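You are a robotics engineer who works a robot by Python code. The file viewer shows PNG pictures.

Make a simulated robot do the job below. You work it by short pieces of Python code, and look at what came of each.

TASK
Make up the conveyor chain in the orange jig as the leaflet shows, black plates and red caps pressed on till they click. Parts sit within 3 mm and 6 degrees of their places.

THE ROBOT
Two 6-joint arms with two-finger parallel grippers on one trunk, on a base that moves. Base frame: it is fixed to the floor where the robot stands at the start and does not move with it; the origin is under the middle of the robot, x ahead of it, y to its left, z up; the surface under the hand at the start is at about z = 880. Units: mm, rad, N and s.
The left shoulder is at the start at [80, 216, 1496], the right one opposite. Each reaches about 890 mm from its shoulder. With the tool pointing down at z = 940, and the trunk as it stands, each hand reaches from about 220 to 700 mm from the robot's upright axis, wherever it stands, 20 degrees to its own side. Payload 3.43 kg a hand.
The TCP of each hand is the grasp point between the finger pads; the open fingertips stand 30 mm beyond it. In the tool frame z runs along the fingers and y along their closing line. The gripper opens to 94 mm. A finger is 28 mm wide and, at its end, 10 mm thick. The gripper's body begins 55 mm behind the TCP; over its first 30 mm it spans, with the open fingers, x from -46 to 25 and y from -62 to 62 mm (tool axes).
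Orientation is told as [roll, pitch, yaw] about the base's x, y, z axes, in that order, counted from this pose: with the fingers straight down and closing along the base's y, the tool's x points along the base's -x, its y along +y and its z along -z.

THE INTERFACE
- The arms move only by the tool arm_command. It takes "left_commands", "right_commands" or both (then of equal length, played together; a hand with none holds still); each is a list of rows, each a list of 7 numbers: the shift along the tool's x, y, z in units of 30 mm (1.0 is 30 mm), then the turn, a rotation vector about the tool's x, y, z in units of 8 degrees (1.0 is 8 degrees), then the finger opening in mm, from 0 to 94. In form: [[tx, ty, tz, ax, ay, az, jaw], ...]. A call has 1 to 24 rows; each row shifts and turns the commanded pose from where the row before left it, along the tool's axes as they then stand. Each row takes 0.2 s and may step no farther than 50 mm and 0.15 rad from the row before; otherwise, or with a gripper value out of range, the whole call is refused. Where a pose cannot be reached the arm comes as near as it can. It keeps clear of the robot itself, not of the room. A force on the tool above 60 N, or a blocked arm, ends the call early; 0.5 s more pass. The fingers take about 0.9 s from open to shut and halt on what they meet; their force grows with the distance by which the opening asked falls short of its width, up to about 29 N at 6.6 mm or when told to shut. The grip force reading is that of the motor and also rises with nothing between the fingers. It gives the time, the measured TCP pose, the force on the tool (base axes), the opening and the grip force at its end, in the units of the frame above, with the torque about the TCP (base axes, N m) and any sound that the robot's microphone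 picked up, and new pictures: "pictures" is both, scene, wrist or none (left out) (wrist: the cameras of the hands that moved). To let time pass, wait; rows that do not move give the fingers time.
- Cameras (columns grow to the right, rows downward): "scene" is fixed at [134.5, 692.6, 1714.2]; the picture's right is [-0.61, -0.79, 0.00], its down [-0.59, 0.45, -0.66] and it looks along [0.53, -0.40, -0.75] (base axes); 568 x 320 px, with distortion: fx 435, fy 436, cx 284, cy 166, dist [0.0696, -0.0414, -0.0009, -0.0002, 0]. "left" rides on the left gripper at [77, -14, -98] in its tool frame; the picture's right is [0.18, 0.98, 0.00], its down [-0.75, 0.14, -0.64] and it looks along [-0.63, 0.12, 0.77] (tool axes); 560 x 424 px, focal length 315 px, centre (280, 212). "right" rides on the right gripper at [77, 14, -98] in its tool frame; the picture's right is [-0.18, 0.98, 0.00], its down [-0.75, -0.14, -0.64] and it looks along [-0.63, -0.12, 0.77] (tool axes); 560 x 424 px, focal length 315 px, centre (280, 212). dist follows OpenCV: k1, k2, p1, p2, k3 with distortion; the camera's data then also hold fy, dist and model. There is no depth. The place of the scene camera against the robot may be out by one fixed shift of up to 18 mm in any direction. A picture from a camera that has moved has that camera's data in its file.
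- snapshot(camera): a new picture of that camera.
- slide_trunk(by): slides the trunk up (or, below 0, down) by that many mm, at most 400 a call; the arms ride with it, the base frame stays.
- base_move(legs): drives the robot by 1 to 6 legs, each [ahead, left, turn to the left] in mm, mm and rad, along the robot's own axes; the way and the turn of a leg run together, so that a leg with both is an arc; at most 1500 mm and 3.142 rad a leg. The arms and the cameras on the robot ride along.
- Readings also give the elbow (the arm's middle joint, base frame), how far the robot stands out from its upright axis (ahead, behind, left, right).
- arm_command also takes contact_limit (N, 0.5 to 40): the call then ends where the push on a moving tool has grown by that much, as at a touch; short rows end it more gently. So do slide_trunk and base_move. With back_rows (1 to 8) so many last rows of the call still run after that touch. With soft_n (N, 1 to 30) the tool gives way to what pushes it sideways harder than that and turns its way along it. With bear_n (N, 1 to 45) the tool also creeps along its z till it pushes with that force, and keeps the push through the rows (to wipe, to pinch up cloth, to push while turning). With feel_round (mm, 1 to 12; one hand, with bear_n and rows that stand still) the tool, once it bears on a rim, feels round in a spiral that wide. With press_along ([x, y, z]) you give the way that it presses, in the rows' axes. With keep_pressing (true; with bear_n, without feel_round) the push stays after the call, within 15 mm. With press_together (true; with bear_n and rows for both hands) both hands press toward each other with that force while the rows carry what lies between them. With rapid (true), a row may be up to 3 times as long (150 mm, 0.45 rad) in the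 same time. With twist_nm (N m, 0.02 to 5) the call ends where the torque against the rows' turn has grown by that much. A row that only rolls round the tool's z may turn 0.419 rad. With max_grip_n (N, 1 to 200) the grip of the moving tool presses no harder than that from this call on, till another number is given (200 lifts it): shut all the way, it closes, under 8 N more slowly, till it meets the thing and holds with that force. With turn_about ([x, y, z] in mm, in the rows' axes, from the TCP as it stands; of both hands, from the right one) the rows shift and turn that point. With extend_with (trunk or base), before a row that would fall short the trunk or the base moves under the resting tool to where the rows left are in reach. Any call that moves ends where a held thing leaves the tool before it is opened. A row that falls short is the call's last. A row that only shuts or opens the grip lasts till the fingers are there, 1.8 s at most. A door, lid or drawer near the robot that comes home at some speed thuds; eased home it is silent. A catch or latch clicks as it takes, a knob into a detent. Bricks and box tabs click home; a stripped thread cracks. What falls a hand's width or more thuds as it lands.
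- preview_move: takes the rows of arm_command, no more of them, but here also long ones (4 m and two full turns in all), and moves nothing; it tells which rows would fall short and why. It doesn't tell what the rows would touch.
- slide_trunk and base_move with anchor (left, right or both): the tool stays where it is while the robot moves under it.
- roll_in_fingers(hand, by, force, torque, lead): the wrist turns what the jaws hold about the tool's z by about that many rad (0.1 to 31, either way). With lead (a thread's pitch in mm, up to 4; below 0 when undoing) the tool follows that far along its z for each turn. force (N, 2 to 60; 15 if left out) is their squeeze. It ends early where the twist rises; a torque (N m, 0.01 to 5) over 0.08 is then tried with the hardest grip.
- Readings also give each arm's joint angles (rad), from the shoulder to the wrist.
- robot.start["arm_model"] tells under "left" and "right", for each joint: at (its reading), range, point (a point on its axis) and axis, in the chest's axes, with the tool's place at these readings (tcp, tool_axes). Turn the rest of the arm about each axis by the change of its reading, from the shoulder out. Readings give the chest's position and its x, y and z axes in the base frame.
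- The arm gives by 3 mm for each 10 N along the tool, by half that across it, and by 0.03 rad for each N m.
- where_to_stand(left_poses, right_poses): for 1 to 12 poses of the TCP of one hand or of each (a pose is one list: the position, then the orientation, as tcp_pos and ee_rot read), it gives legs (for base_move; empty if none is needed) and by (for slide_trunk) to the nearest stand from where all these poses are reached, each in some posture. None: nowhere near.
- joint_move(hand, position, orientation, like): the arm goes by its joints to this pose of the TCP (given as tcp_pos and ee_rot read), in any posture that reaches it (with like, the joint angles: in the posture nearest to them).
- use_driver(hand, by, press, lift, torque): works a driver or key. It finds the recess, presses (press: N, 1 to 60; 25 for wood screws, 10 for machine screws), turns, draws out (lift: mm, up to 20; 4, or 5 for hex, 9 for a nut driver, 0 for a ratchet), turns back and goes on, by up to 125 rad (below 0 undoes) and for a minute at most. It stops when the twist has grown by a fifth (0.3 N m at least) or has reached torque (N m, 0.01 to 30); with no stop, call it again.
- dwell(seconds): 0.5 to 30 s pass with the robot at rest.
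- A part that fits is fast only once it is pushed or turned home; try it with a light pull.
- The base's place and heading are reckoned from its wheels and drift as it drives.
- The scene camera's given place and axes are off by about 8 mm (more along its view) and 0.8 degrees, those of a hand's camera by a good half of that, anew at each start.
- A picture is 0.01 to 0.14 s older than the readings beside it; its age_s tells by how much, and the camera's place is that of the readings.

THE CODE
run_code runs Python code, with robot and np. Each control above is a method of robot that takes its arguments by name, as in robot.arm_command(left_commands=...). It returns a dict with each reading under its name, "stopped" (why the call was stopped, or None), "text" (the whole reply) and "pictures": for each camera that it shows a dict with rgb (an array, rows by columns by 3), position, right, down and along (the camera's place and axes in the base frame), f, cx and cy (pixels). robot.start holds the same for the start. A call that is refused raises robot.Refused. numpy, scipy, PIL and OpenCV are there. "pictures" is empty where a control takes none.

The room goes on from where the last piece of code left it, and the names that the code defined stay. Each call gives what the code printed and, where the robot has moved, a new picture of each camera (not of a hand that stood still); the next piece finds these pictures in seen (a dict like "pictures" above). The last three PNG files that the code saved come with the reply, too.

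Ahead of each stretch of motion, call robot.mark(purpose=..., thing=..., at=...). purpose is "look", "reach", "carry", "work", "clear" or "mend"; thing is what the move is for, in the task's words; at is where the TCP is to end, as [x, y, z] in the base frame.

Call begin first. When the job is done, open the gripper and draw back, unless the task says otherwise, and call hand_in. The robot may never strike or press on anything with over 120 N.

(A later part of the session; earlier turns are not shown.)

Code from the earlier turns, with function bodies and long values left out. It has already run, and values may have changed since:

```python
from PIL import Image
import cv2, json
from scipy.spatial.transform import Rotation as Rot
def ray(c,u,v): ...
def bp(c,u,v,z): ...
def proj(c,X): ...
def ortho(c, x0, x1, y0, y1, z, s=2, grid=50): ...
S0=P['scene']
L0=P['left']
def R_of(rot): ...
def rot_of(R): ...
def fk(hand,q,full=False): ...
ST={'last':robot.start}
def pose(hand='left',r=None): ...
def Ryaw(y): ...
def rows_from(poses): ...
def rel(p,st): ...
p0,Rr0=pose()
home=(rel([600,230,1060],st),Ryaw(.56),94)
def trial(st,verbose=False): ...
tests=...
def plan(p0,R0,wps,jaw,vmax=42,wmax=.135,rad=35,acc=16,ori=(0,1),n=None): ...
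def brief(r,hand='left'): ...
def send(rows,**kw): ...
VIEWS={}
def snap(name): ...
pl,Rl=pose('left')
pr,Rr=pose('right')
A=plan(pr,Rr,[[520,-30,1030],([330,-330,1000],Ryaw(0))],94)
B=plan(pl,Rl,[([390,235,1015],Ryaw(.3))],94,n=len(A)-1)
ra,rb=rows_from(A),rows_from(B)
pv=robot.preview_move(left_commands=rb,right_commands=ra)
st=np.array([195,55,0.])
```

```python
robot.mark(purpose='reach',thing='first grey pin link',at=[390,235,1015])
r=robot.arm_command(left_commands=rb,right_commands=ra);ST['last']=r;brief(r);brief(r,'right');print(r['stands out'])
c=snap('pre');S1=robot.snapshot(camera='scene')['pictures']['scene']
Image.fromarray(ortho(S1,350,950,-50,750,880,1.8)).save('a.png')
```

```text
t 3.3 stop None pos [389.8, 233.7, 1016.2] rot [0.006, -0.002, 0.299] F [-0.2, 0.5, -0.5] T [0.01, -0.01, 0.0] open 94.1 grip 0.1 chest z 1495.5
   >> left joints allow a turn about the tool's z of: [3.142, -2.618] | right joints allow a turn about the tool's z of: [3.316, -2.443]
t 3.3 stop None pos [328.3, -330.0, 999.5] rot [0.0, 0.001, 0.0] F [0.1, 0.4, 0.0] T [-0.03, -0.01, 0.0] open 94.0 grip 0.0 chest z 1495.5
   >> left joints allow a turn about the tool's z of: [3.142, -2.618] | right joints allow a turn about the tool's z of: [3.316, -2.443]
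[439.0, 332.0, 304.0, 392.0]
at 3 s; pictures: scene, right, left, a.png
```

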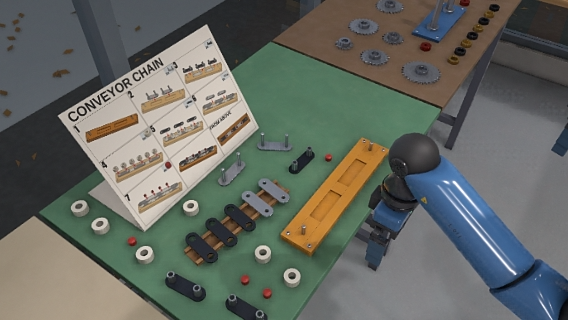

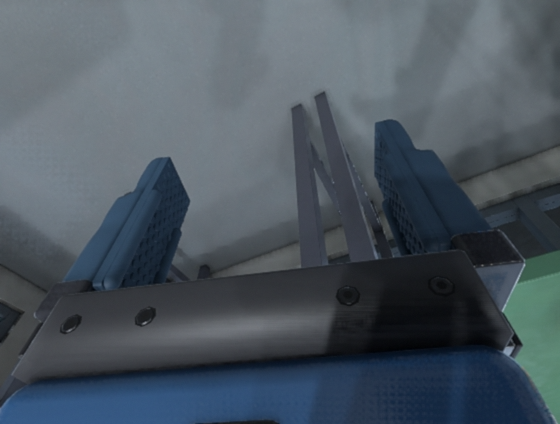

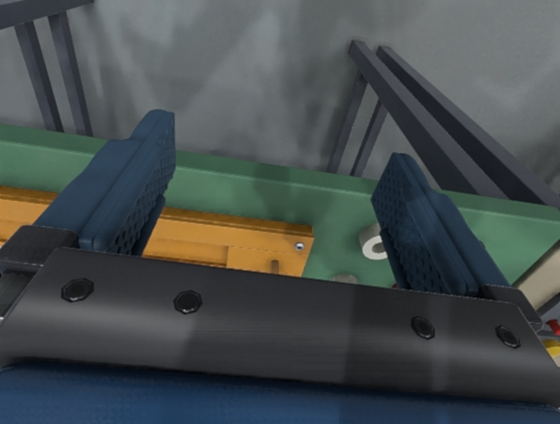

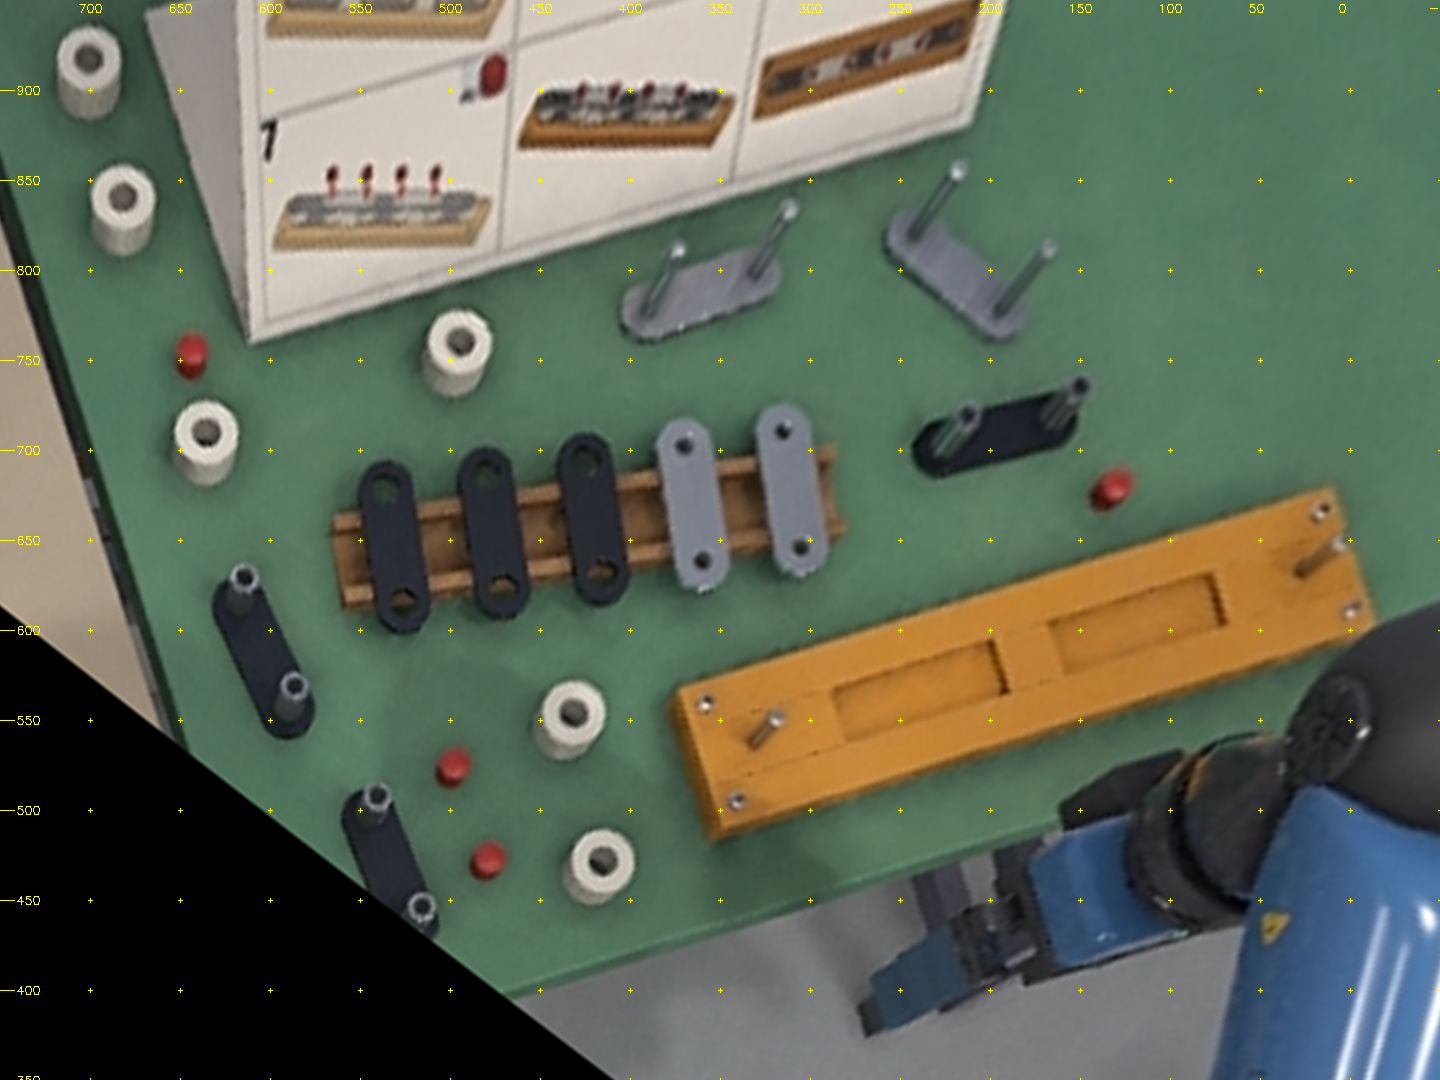

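```python
print(robot.preview_move(left_commands=rows_from([pose()+(94,),(np.array([477-195,393-55,912.]),Ryaw(.3),94)]))['text'])
robot.mark(purpose='reach',thing='first grey pin link',at=[585,289,1015])
r=robot.base_move(legs=[[195,55,0]]);ST['last']=r;brief(r);print(r['robot x, y, heading'],r['chest position'],r['chest axes'])
c=snap('v1')
Image.fromarray(c['rgb']).resize((1680,1272),Image.LANCZOS).save('a.png')
```

```text
left hand would fall short: row 1 (row 1: the arm would meet the robot's body; short by 13.0 mm and 0.0 rad; the last pose is in reach with the trunk moved by -100.0 mm; with extend_with the robot looks for a place from which the rows are in reach)
t 5.7 stop None pos [582.6, 290.4, 1015.0] rot [0.0, -0.003, 0.298] F [-0.6, -0.3, -0.4] T [0.01, -0.03, -0.01] open 94.1 grip 0.1 chest z 1496.0
[195.3, 52.6, -0.003] [193.8, 53.9, 1496.0] [[1.0, 0.0006, 0.0013], [-0.0006, 1.0, 0.0006], [-0.0013, -0.0006, 1.0]]
at 6 s; pictures: scene, right, left, a.png
```

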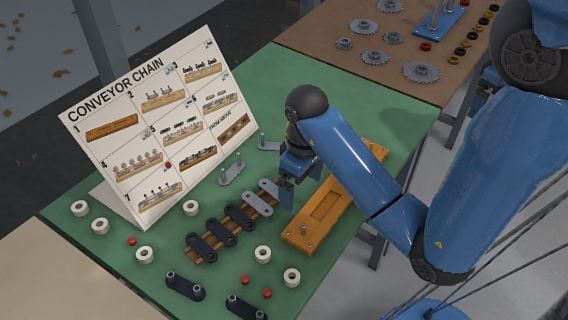

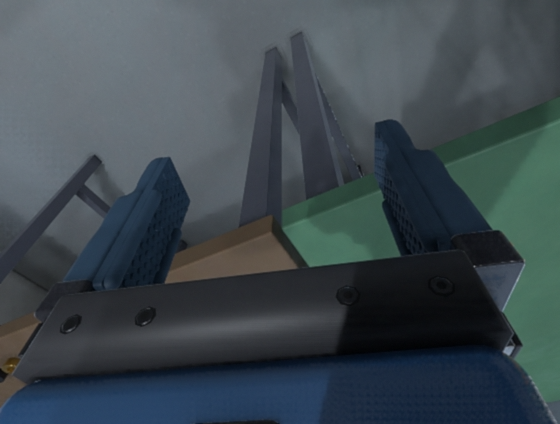

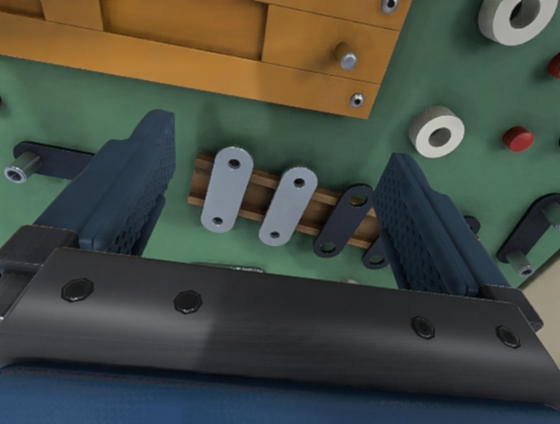

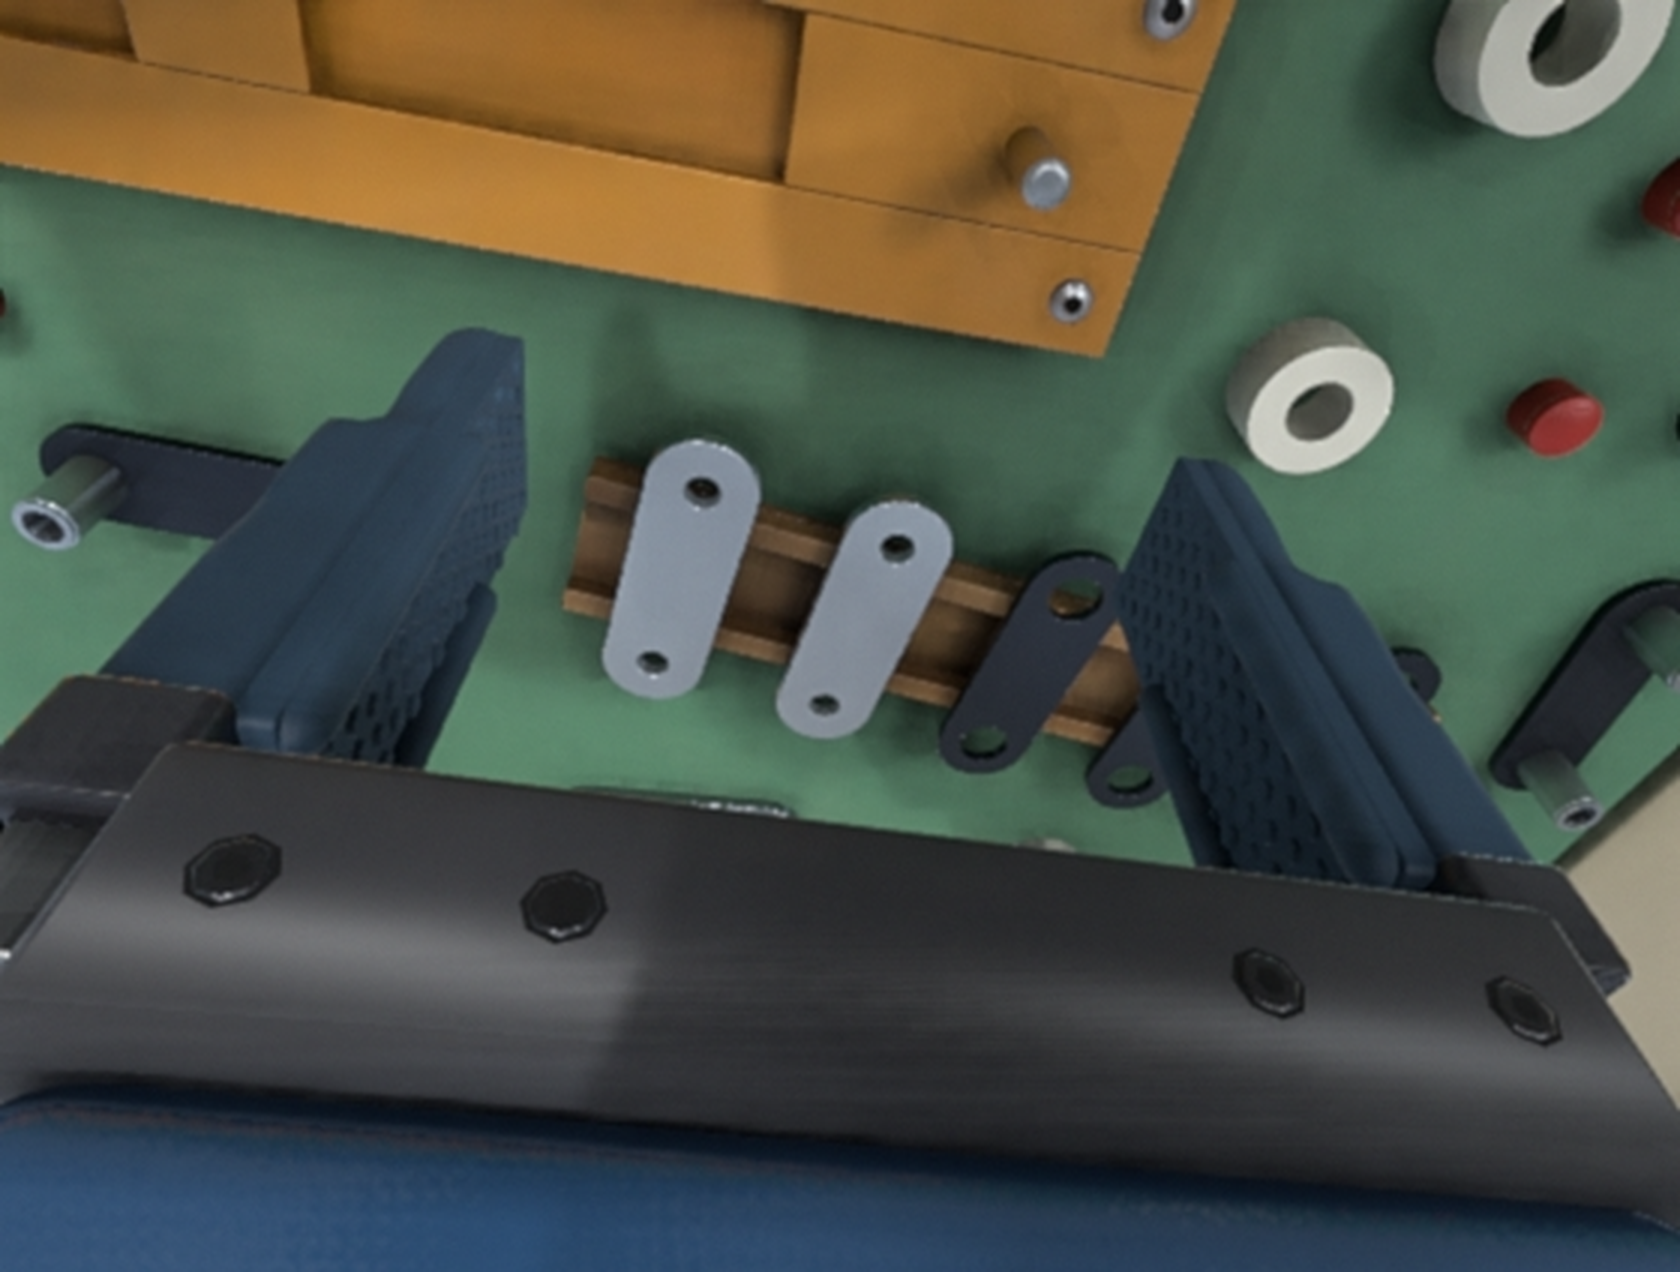

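```python
from scipy.optimize import least_squares
for z in range(1100,1200,15):
    a=bp(S0,58-.5,116-.5,z);b=bp(S0,206.7-.5,24.2-.5,z);print(z,a.round(),b.round(),np.linalg.norm(a-b).round())
a=bp(S0,144.2,230.8,880);b=bp(S0,258.3,127.5,880);print(a,b,np.linalg.norm(a-b))
for k,c in VIEWS.items():
    print(k,(c['R'].T@(c['position']-c['tcp'])).round(2),(c['R'].T@np.array([c['right'],c['down'],c['along']]).T).T.round(4).tolist())
c=VIEWS['v1']
def draw(c,pts,s=3,col=(255,255,0),img=None):
    o=cv2.resize(c['rgb'],None,fx=s,fy=s,interpolation=cv2.INTER_CUBIC) if img is None else img
    for u,v in proj(c,pts): cv2.circle(o,(int(round((u+.5)*s-.5)),int(round((v+.5)*s-.5))),2,col,-1)
    return o
pts=[c['tcp']+c['R']@np.array([x,y,z]) for y in(-47,47) for x in (-14,14) for z in range(-30,31,5)]
Image.fromarray(draw(c,pts)).save('a.png')
Image.fromarray(ortho(c,450,850,100,650,880,2.5)).save('b.png')
```

```text
1100 [ 963.  648. 1100.] [1089.  220. 1100.] 446.0
1115 [ 943.  650. 1115.] [1065.  232. 1115.] 435.0
1130 [ 923.  651. 1130.] [1042.  243. 1130.] 424.0
1145 [ 902.  652. 1145.] [1019.  255. 1145.] 413.0
1160 [ 882.  653. 1160.] [ 995.  266. 1160.] 403.0
1175 [ 862.  654. 1175.] [ 972.  278. 1175.] 392.0
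1190 [ 842.  655. 1190.] [ 949.  289. 1190.] 381.0
[759.95237862 610.41259859 880.        ] [880.56796919 212.08391863 880.        ] 416.18968989072624
start [ 76.5  -14.7  -97.86] [[0.1843, 0.9829, -0.0019], [-0.7553, 0.1405, -0.64], [-0.6288, 0.1195, 0.7683]]
pre [ 75.61 -12.47 -96.73] [[0.1833, 0.983, -0.0026], [-0.7554, 0.1392, -0.6403], [-0.6292, 0.1193, 0.7681]]
v1 [ 77.71 -15.9  -98.93] [[0.1849, 0.9828, -0.0013], [-0.754, 0.141, -0.6415], [-0.6302, 0.1196, 0.7672]]
at 6 s; pictures: a.png, b.png
```

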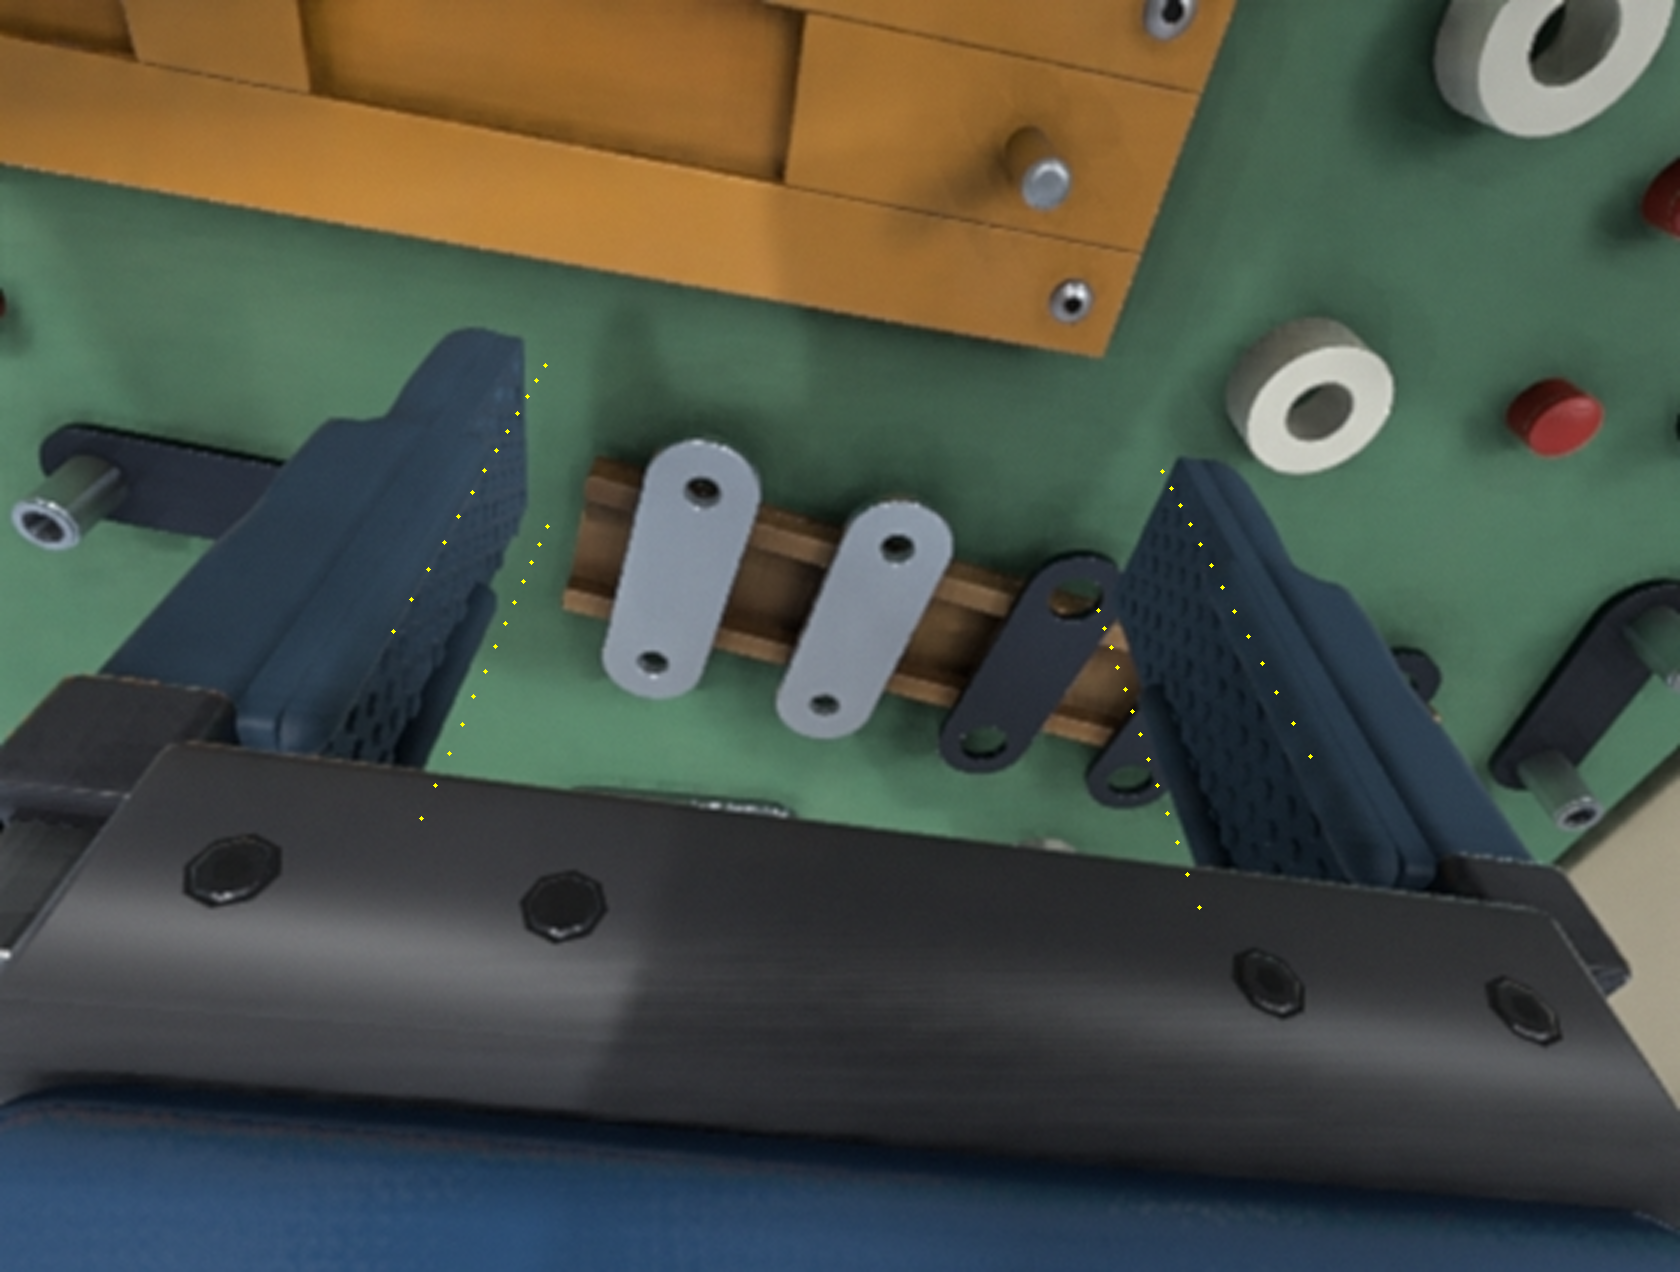

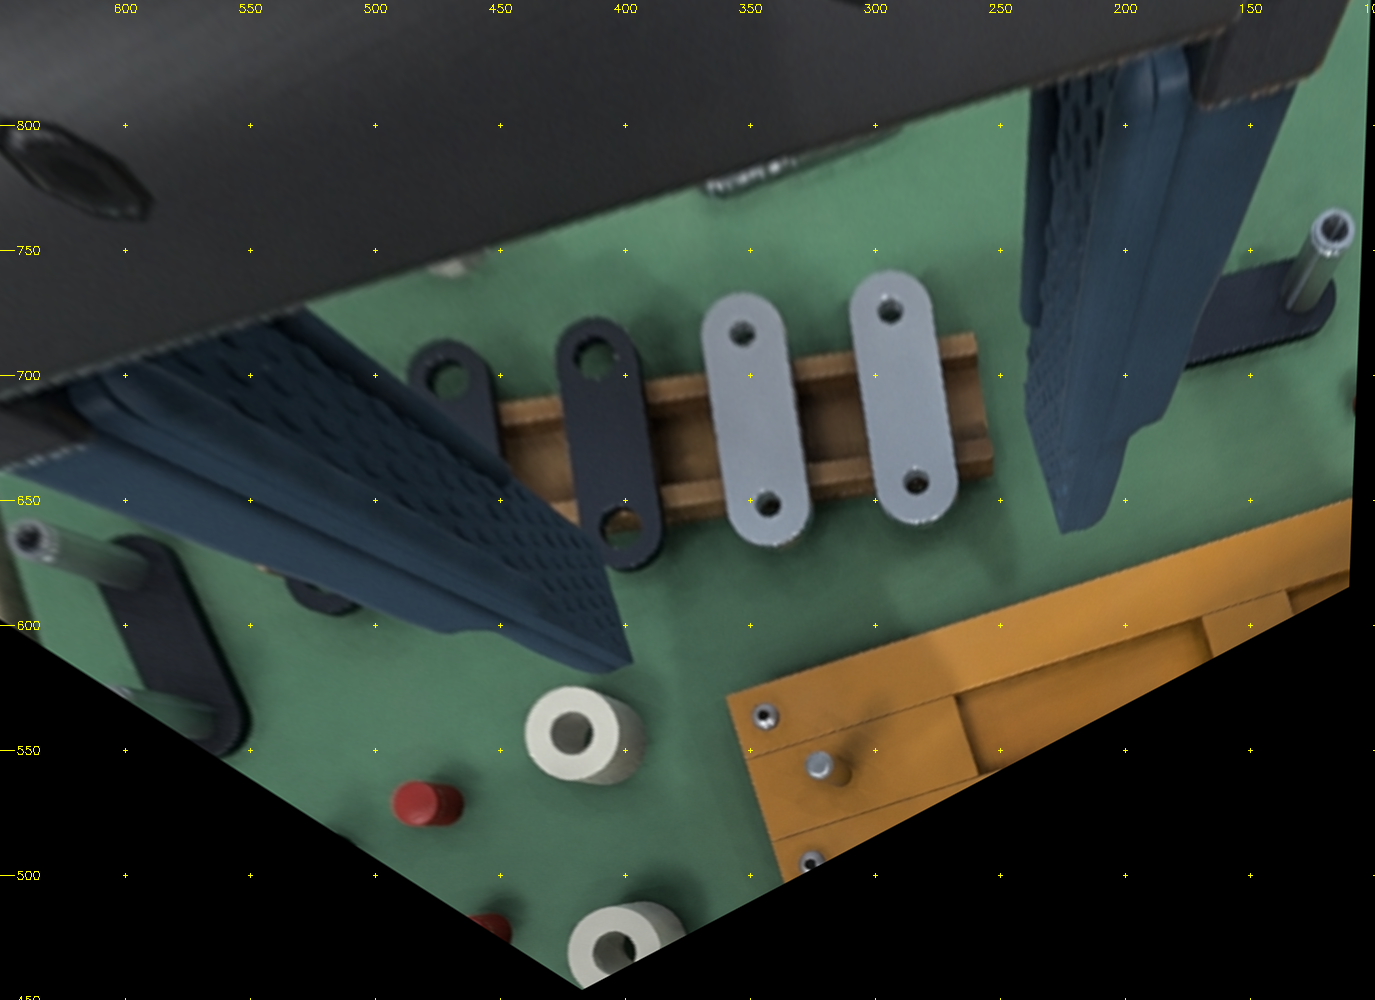

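```python
CAMOFF=np.array([76.6,-14.4,-97.9])
CAMR=Rot.from_matrix(np.array([[0.1842,0.9829,-0.0],[-0.755,0.1405,-0.6405],[-0.6295,0.119,0.7678]]).T).as_matrix()  # columns: right, down, along in tool axes
def cam_tcp(c):
    Rc=np.array([c['right'],c['down'],c['along']]).T
    R=Rot.from_matrix(Rc@CAMR.T).as_matrix()
    return np.array(c['position'])-R@CAMOFF,R
def jfk(r):
    T,A=fk('left',r['left_joint angles']);C=np.array(r['chest axes']).T
    return np.array(r['chest position'])+C@T,Rot.from_matrix(C@A).as_matrix()
CMD={'p':(pose()[0]+cam_tcp(VIEWS['v1'])[0])/2,'R':Ryaw(.299),'jaw':94}
def go(wps,jaw=None,extra=0,kw=None,**pk):
    jaw=CMD['jaw'] if jaw is None else jaw
    A=plan(CMD['p'],CMD['R'],wps,jaw,**pk);A+= [A[-1]]*extra
    rows=rows_from(A)
    r=send(rows,**(kw or {}))
    if r['stopped']: CMD['p'],CMD['R']=pose()
    else: CMD['p'],CMD['R']=A[-1][0],A[-1][1]
    CMD['jaw']=A[-1][2];return r
def snap(name):
    r=robot.snapshot(camera='left');c=dict(r['pictures']['left'])
    c['tcp'],c['R']=pose();c['open']=ST['last']['left_opening'];c['cmd']=(CMD['p'].copy(),CMD['R'].copy());c['rd']={k:v for k,v in ST['last'].items() if k!='pictures'};VIEWS[name]=c
    for n,(p,R) in dict(cmd=c['cmd'],tcp=pose(),cam=cam_tcp(c),jfk=jfk(ST['last'])).items(): print('  ',n,p.round(1),rot_of(R).round(4))
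    return c
def big(c,name='a.png',s=3): Image.fromarray(c['rgb']).resize((560*s,424*s),Image.LANCZOS).save(name)
print(cam_tcp(VIEWS['v1'])[0],jfk(ST['last'])[0],pose()[0])
robot.mark(purpose='reach',thing='first grey pin link',at=[795,335,925])
go([([690,312,1005],Ryaw(.3))])
c=snap('v2');big(c)
print(robot.snapshot(camera='left').keys())
```

```text
[ 582.02553203  288.79698366 1016.1230007 ] [ 584.09243464  290.11317995 1016.67313815] [ 582.6  290.4 1015. ]
t 7.1 stop None pos [691.7, 313.4, 1006.6] rot [-0.001, -0.001, 0.298] F [1.1, 0.1, 0.3] T [0.03, 0.01, -0.01] open 94.1 grip 0.0 chest z 1494.9
   >> left joints allow a turn about the tool's z of: [3.142, -2.793]
   cmd [ 690.  312. 1005.] [0.  0.  0.3]
   tcp [ 691.7  313.4 1006.6] [-0.001 -0.001  0.298]
   cam [ 690.3  312.8 1006.7] [-0.0006 -0.0012  0.299 ]
   jfk [ 691.2  313.1 1005.6] [0.0005 0.0013 0.2987]
dict_keys(['stopped', 'text', 'taken', 'pictures'])
at 7 s; pictures: scene, left, a.png
```

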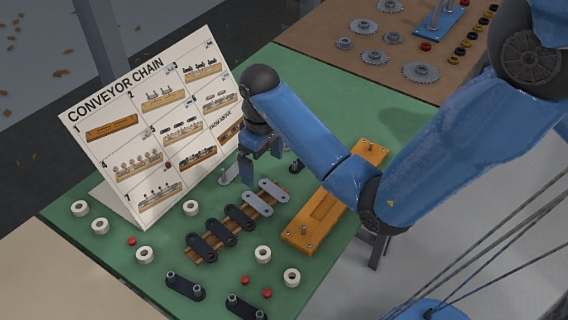

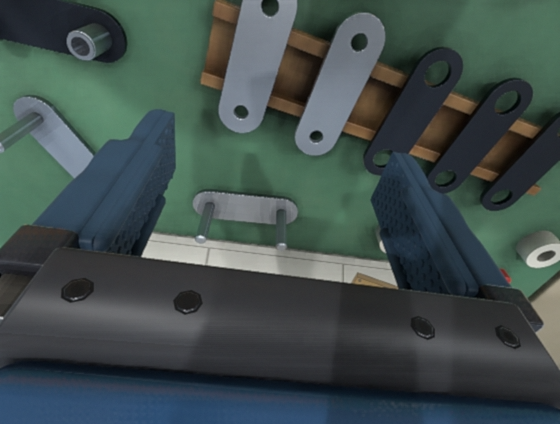

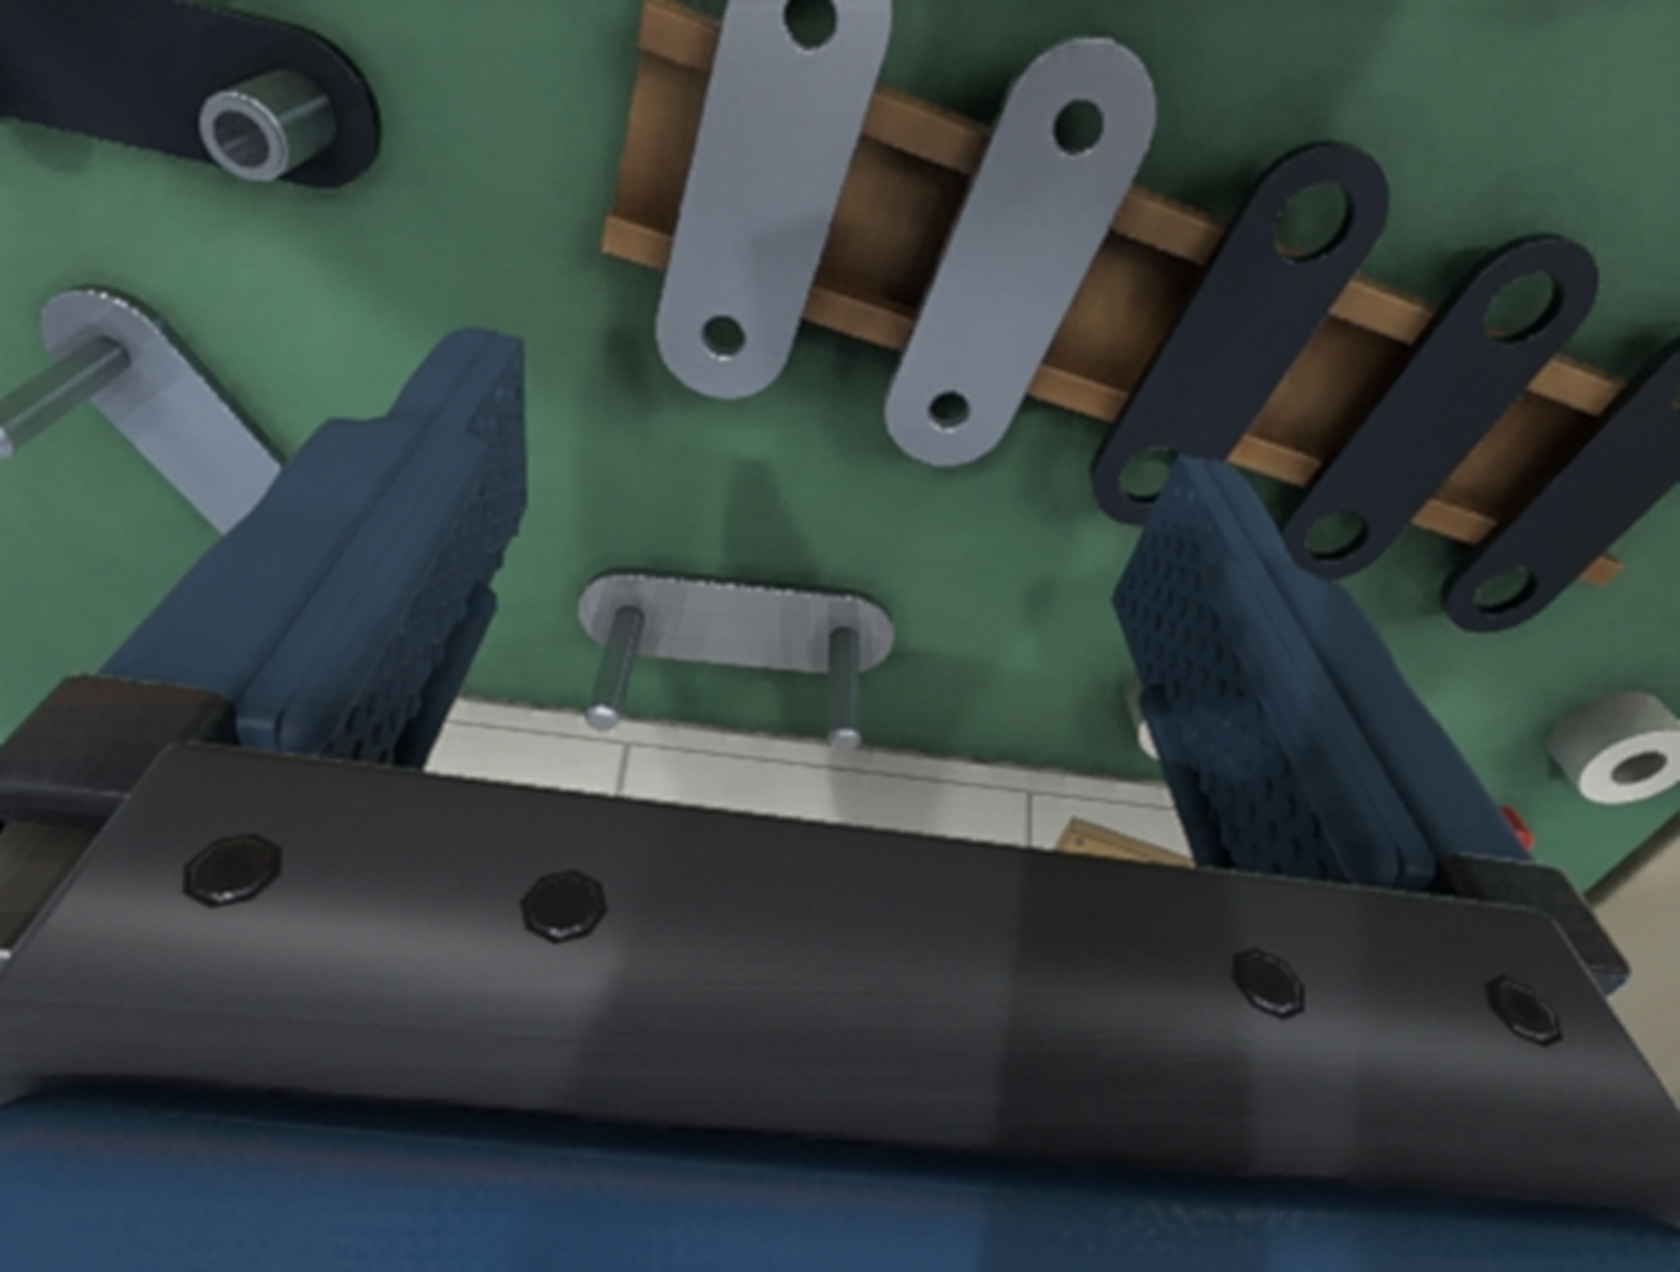

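```python
def px(U,V,s=3): return ((U+.5)/s-.5,(V+.5)/s-.5)
def fused(c):
    L=[(c['tcp'],c['R']),cam_tcp(c)]
    if 'rd' in c: L.append(jfk(c['rd']))
    return np.mean([p for p,_ in L],0),Rot.from_matrix([R for _,R in L]).mean().as_matrix()
CAL=np.zeros(6)
def mkcam(p,R,cal=None,rgb=None):
    cal=CAL if cal is None else cal
    Rc=R@CAMR@Rot.from_rotvec(cal[3:]).as_matrix()
    return dict(position=p+R@(CAMOFF+cal[:3]),right=Rc[:,0],down=Rc[:,1],along=Rc[:,2],f=314.6,cx=279.5,cy=211.5,rgb=rgb)
def cam(n): 
    c=VIEWS[n];return mkcam(*c.get('fit',fused(c)),rgb=c['rgb'])
def tri(obs):
    A=np.zeros((3,3));b=np.zeros(3)
    for c,uv in obs:
        d=ray(c,*uv);M=np.eye(3)-np.outer(d,d);A+=M;b+=M@c['position']
    return np.linalg.solve(A,b)
VIEWS['v1']['tcp']=np.array([583.35,290.25,1015.85])
o={'g1n':((702,491),(810,17)),'g1f':((652,661),(722,337)),'g2n':((897,547),(1078,126)),'g2f':((823,703),(949,409)),'b1n':((1076,598),(1311,221)),'b2f':((1131,777),(1335,534))}
T={k:tri([(cam('v1'),px(*a)),(cam('v2'),px(*b))]) for k,(a,b) in o.items()}
for k in T: print(k,T[k].round(1),(proj(cam('v1'),T[k])[0]-px(*o[k][0])).round(2))
print(np.linalg.norm(T['g1n']-T['g1f']),np.linalg.norm(T['g2n']-T['g2f']))
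# finger-tip corners give the camera's shift in the tool frame
fo=[((520,340),(14,-47,30)),((526,500),(-14,-47,30)),((1178,460),(14,47,30)),((1115,595),(-14,47,30))]
def f(x):
    c=mkcam(np.zeros(3),np.eye(3),np.r_[x,0,0,0])
    return np.concatenate([proj(c,X)[0]-px(*uv) for uv,X in fo])
s=least_squares(f,np.zeros(3));print(s.x,s.fun.round(1))
c=cam('v2')
for z in (880,885,890): print(z,bp(c,*px(628,614),z).round(1),bp(c,*px(843,635),z).round(1))
for z in (920,925,930,935): print(z,bp(c,*px(601,716),z).round(1),bp(c,*px(845,739),z).round(1))
Image.fromarray(np.hstack([VIEWS['v2']['rgb'][100:200,130:190],VIEWS['v2']['rgb'][130:230,360:420]])).resize((1200,1000),Image.BICUBIC).save('a.png')
```

```text
g1n [645.7 282.5 899. ] [0.8 0.2]
g1f [709.4 292.2 897.7] [0.73 0.15]
g2n [637.4 336.8 899.1] [0.67 0.29]
g2f [700.  346.2 899.1] [0.77 0.33]
b1n [629.2 391.1 898.6] [0.13 0.07]
b2f [683.7 455.5 897.6] [0.15 0.12]
64.43446378839012 63.32245537996409
[-5.29336588e+00 -4.14673768e-03  4.64729870e+00] [ 0.7 -1.4  0.3  3.5  0.5 -3.1 -1.8  1.6]
880 [810.  303.1 880. ] [787.  364.8 880. ]
885 [805.8 302.5 885. ] [783.3 362.8 885. ]
890 [801.6 301.9 890. ] [779.6 360.9 890. ]
920 [813.8 303.9 920. ] [790.8 367.3 920. ]
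925 [808.6 303.2 925. ] [786.2 364.8 925. ]
930 [803.4 302.5 930. ] [781.6 362.4 930. ]
935 [798.2 301.7 935. ] [777.  359.9 935. ]
at 7 s; pictures: a.png
```

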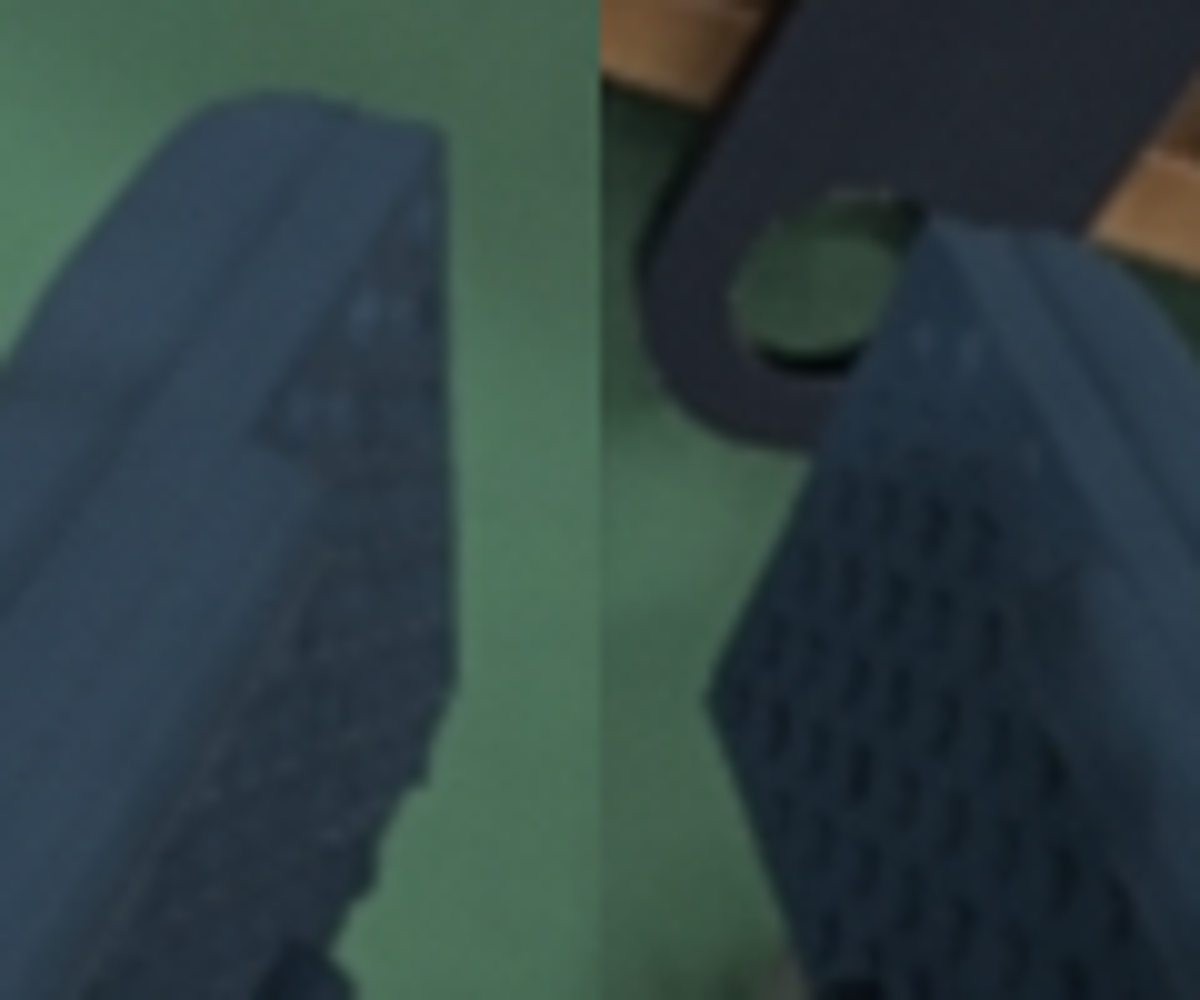

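```python
FO=[((173.8,112.0),(1,-1)),((175.2,168.5),(-1,-1)),((392.3,150.3),(1,1)),((370.0,199.0),(-1,1))]
def f(x):
    c=mkcam(np.zeros(3),np.eye(3),x[:6])
    return np.r_[np.concatenate([proj(c,[a*x[6],b*47,30])[0]-uv for uv,(a,b) in FO])/.5,x[3:6]/.006,(x[6]-14)/1]
s=least_squares(f,np.r_[np.zeros(6),14]);print(s.x.round(4),s.fun.round(1))
CAL=np.r_[s.x[:6]]
c=cam('v2')
for z in (878,880,882,884):
    a,b=bp(c,*px(628,614),z),bp(c,*px(843,635),z);print(z,((a+b)/2).round(1),np.linalg.norm(a-b).round(1),np.arctan2(*(b-a)[[1,0]])-np.pi/2)
T={k:tri([(cam('v1'),px(*a)),(cam('v2'),px(*b))]) for k,(a,b) in o.items()}
for k in T: print(k,T[k].round(1),(proj(cam('v1'),T[k])[0]-px(*o[k][0])).round(2))
go([[790,332,1000],([799,334,972],Ryaw(.358))],rad=30)
c=snap('v3');big(c)
```

```text
[-5.53410e+00  1.39000e-01  4.46980e+00  1.20000e-03 -3.00000e-04
 -1.40000e-03  1.36151e+01] [-0.2 -0.1  0.2  0.2  0.3  0.2 -0.4 -0.4  0.2 -0.1 -0.2 -0.4]
878 [801.5 334.8 878. ] 65.0 0.35896117557268914
880 [799.9 334.3 880. ] 64.5 0.3589611755726878
882 [798.4 333.8 882. ] 63.9 0.35896117557268803
884 [796.8 333.3 884. ] 63.3 0.3589611755726885
g1n [650.9 284.  894.4] [0.75 0.19]
g1f [714.6 293.7 893.1] [0.68 0.14]
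g2n [642.5 338.3 894.5] [0.64 0.27]
g2f [705.2 347.7 894.4] [0.75 0.32]
b1n [634.2 392.6 893.8] [0.11 0.06]
b2f [688.8 457.2 892.7] [0.14 0.11]
t 8.7 stop None pos [802.0, 335.0, 971.1] rot [0.0, 0.0, 0.362] F [-0.6, 0.4, 0.1] T [-0.01, 0.02, -0.06] open 94.1 grip 0.1 chest z 1494.5
   >> left joints allow a turn about the tool's z of: [3.142, -2.618]
   cmd [799. 334. 972.] [0.    0.    0.358]
   tcp [802.  335.  971.1] [0.    0.    0.362]
   cam [801.4 334.5 972.1] [-0.0014 -0.0008  0.3616]
   jfk [800.9 335.2 971.6] [-0.0005 -0.0021  0.3617]
at 9 s; pictures: scene, left, a.png
```

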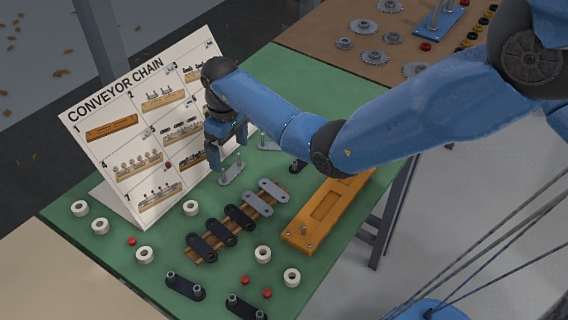

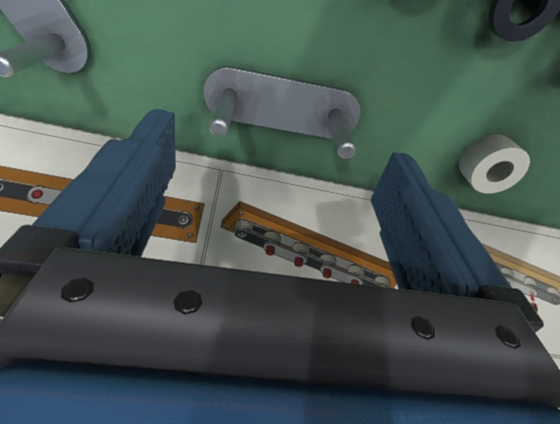

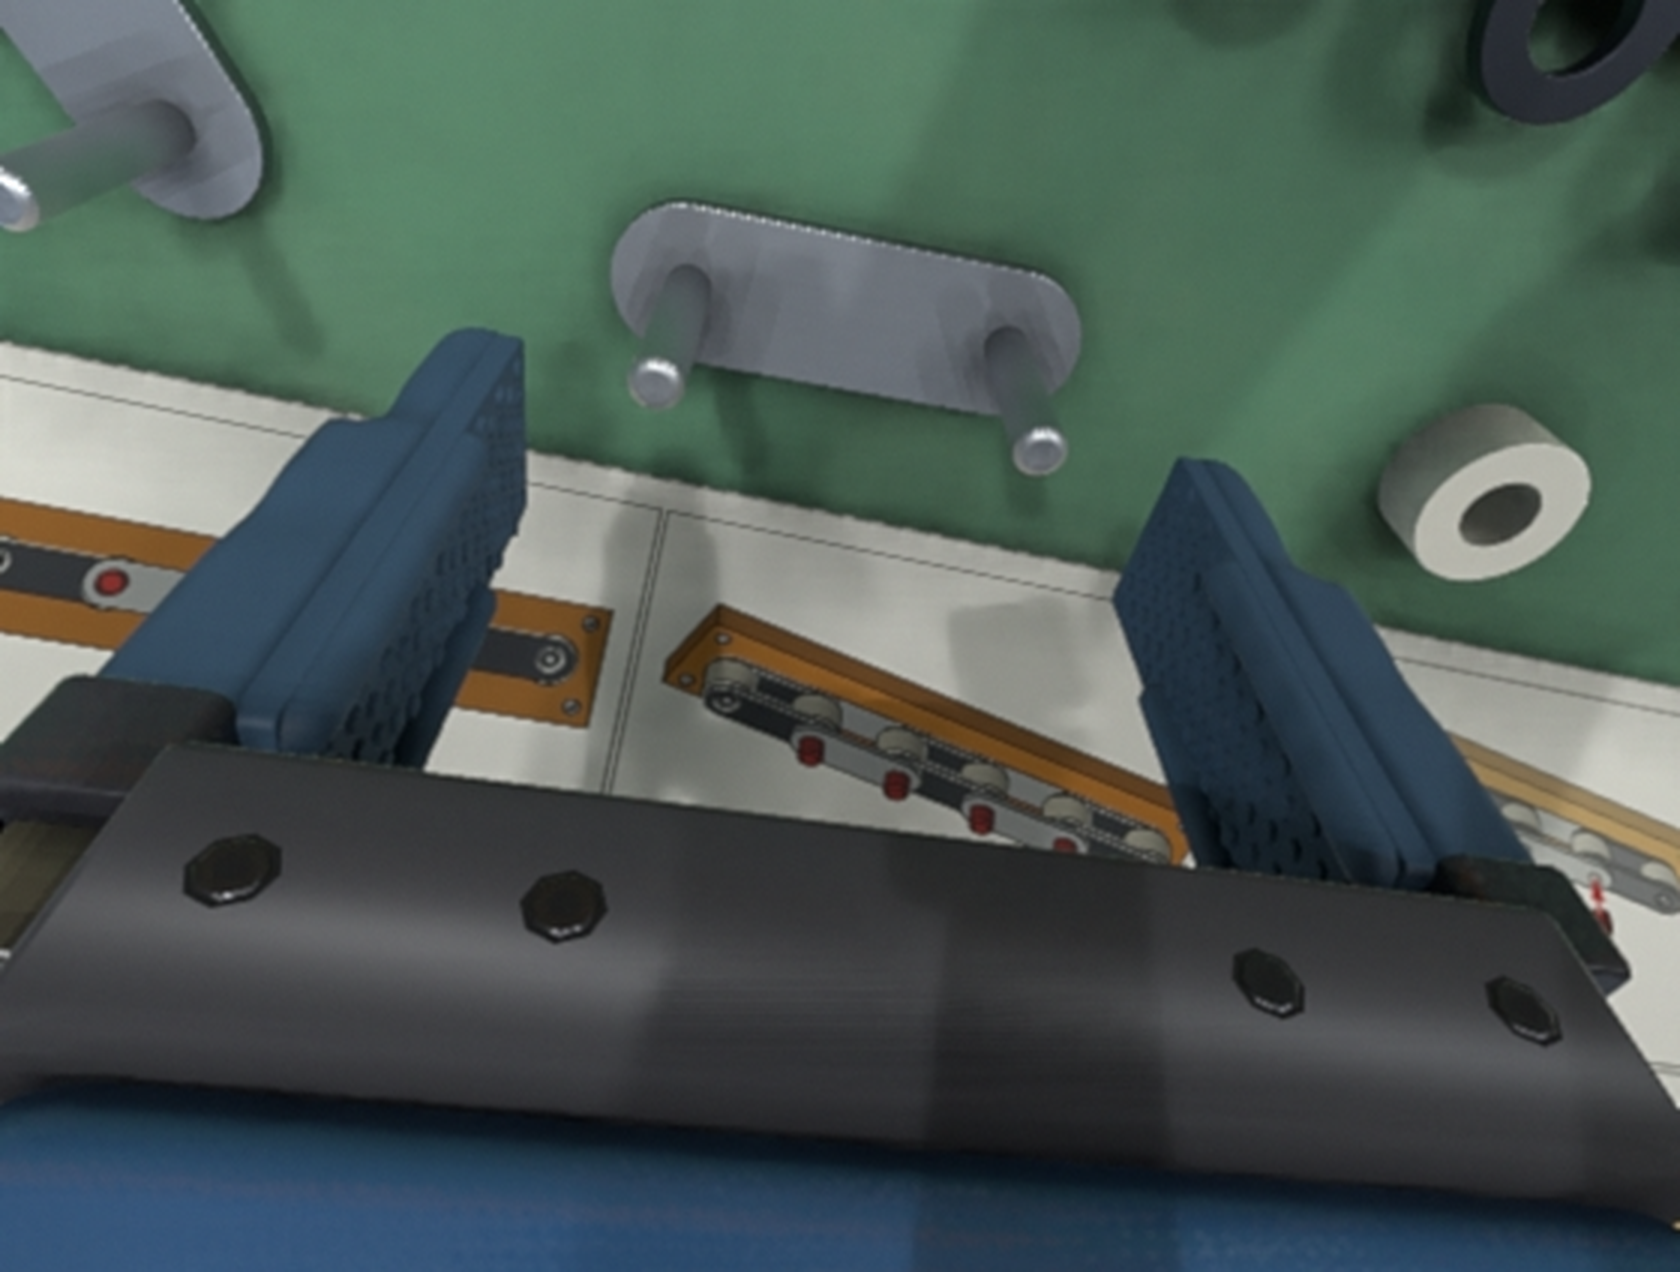

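```python
o2={'t1':((601,716),(656,382)),'t2':((845,739),(1040,450)),'b1':((628,619),(685,285)),'b2':((843,639),(1010,346))}
for k,(a,b) in o2.items():
    X=tri([(cam('v2'),px(*a)),(cam('v3'),px(*b))]);T[k]=X;print(k,X.round(1),(proj(cam('v3'),X)[0]-px(*b)).round(2))
print(np.linalg.norm(T['t1']-T['t2']),np.arctan2(*(T['t2']-T['t1'])[[1,0]])-np.pi/2,(T['t1']+T['t2'])/2)
Image.fromarray(ortho(cam('v3'),750,850,270,400,(T['b1'][2]+T['b2'][2])/2,10,10)).save('a.png')
```

```text
t1 [811.6 305.  922.4] [-0.87 -0.32]
t2 [788.6 365.2 923.3] [-0.3  -0.24]
b1 [810.1 304.4 883.5] [-0.02 -0.01]
b2 [787.1 364.2 884. ] [-0.68 -0.49]
64.46145611269901 0.3653447334265505 [800.1151933  335.07486056 922.86846417]
at 9 s; pictures: a.png
```

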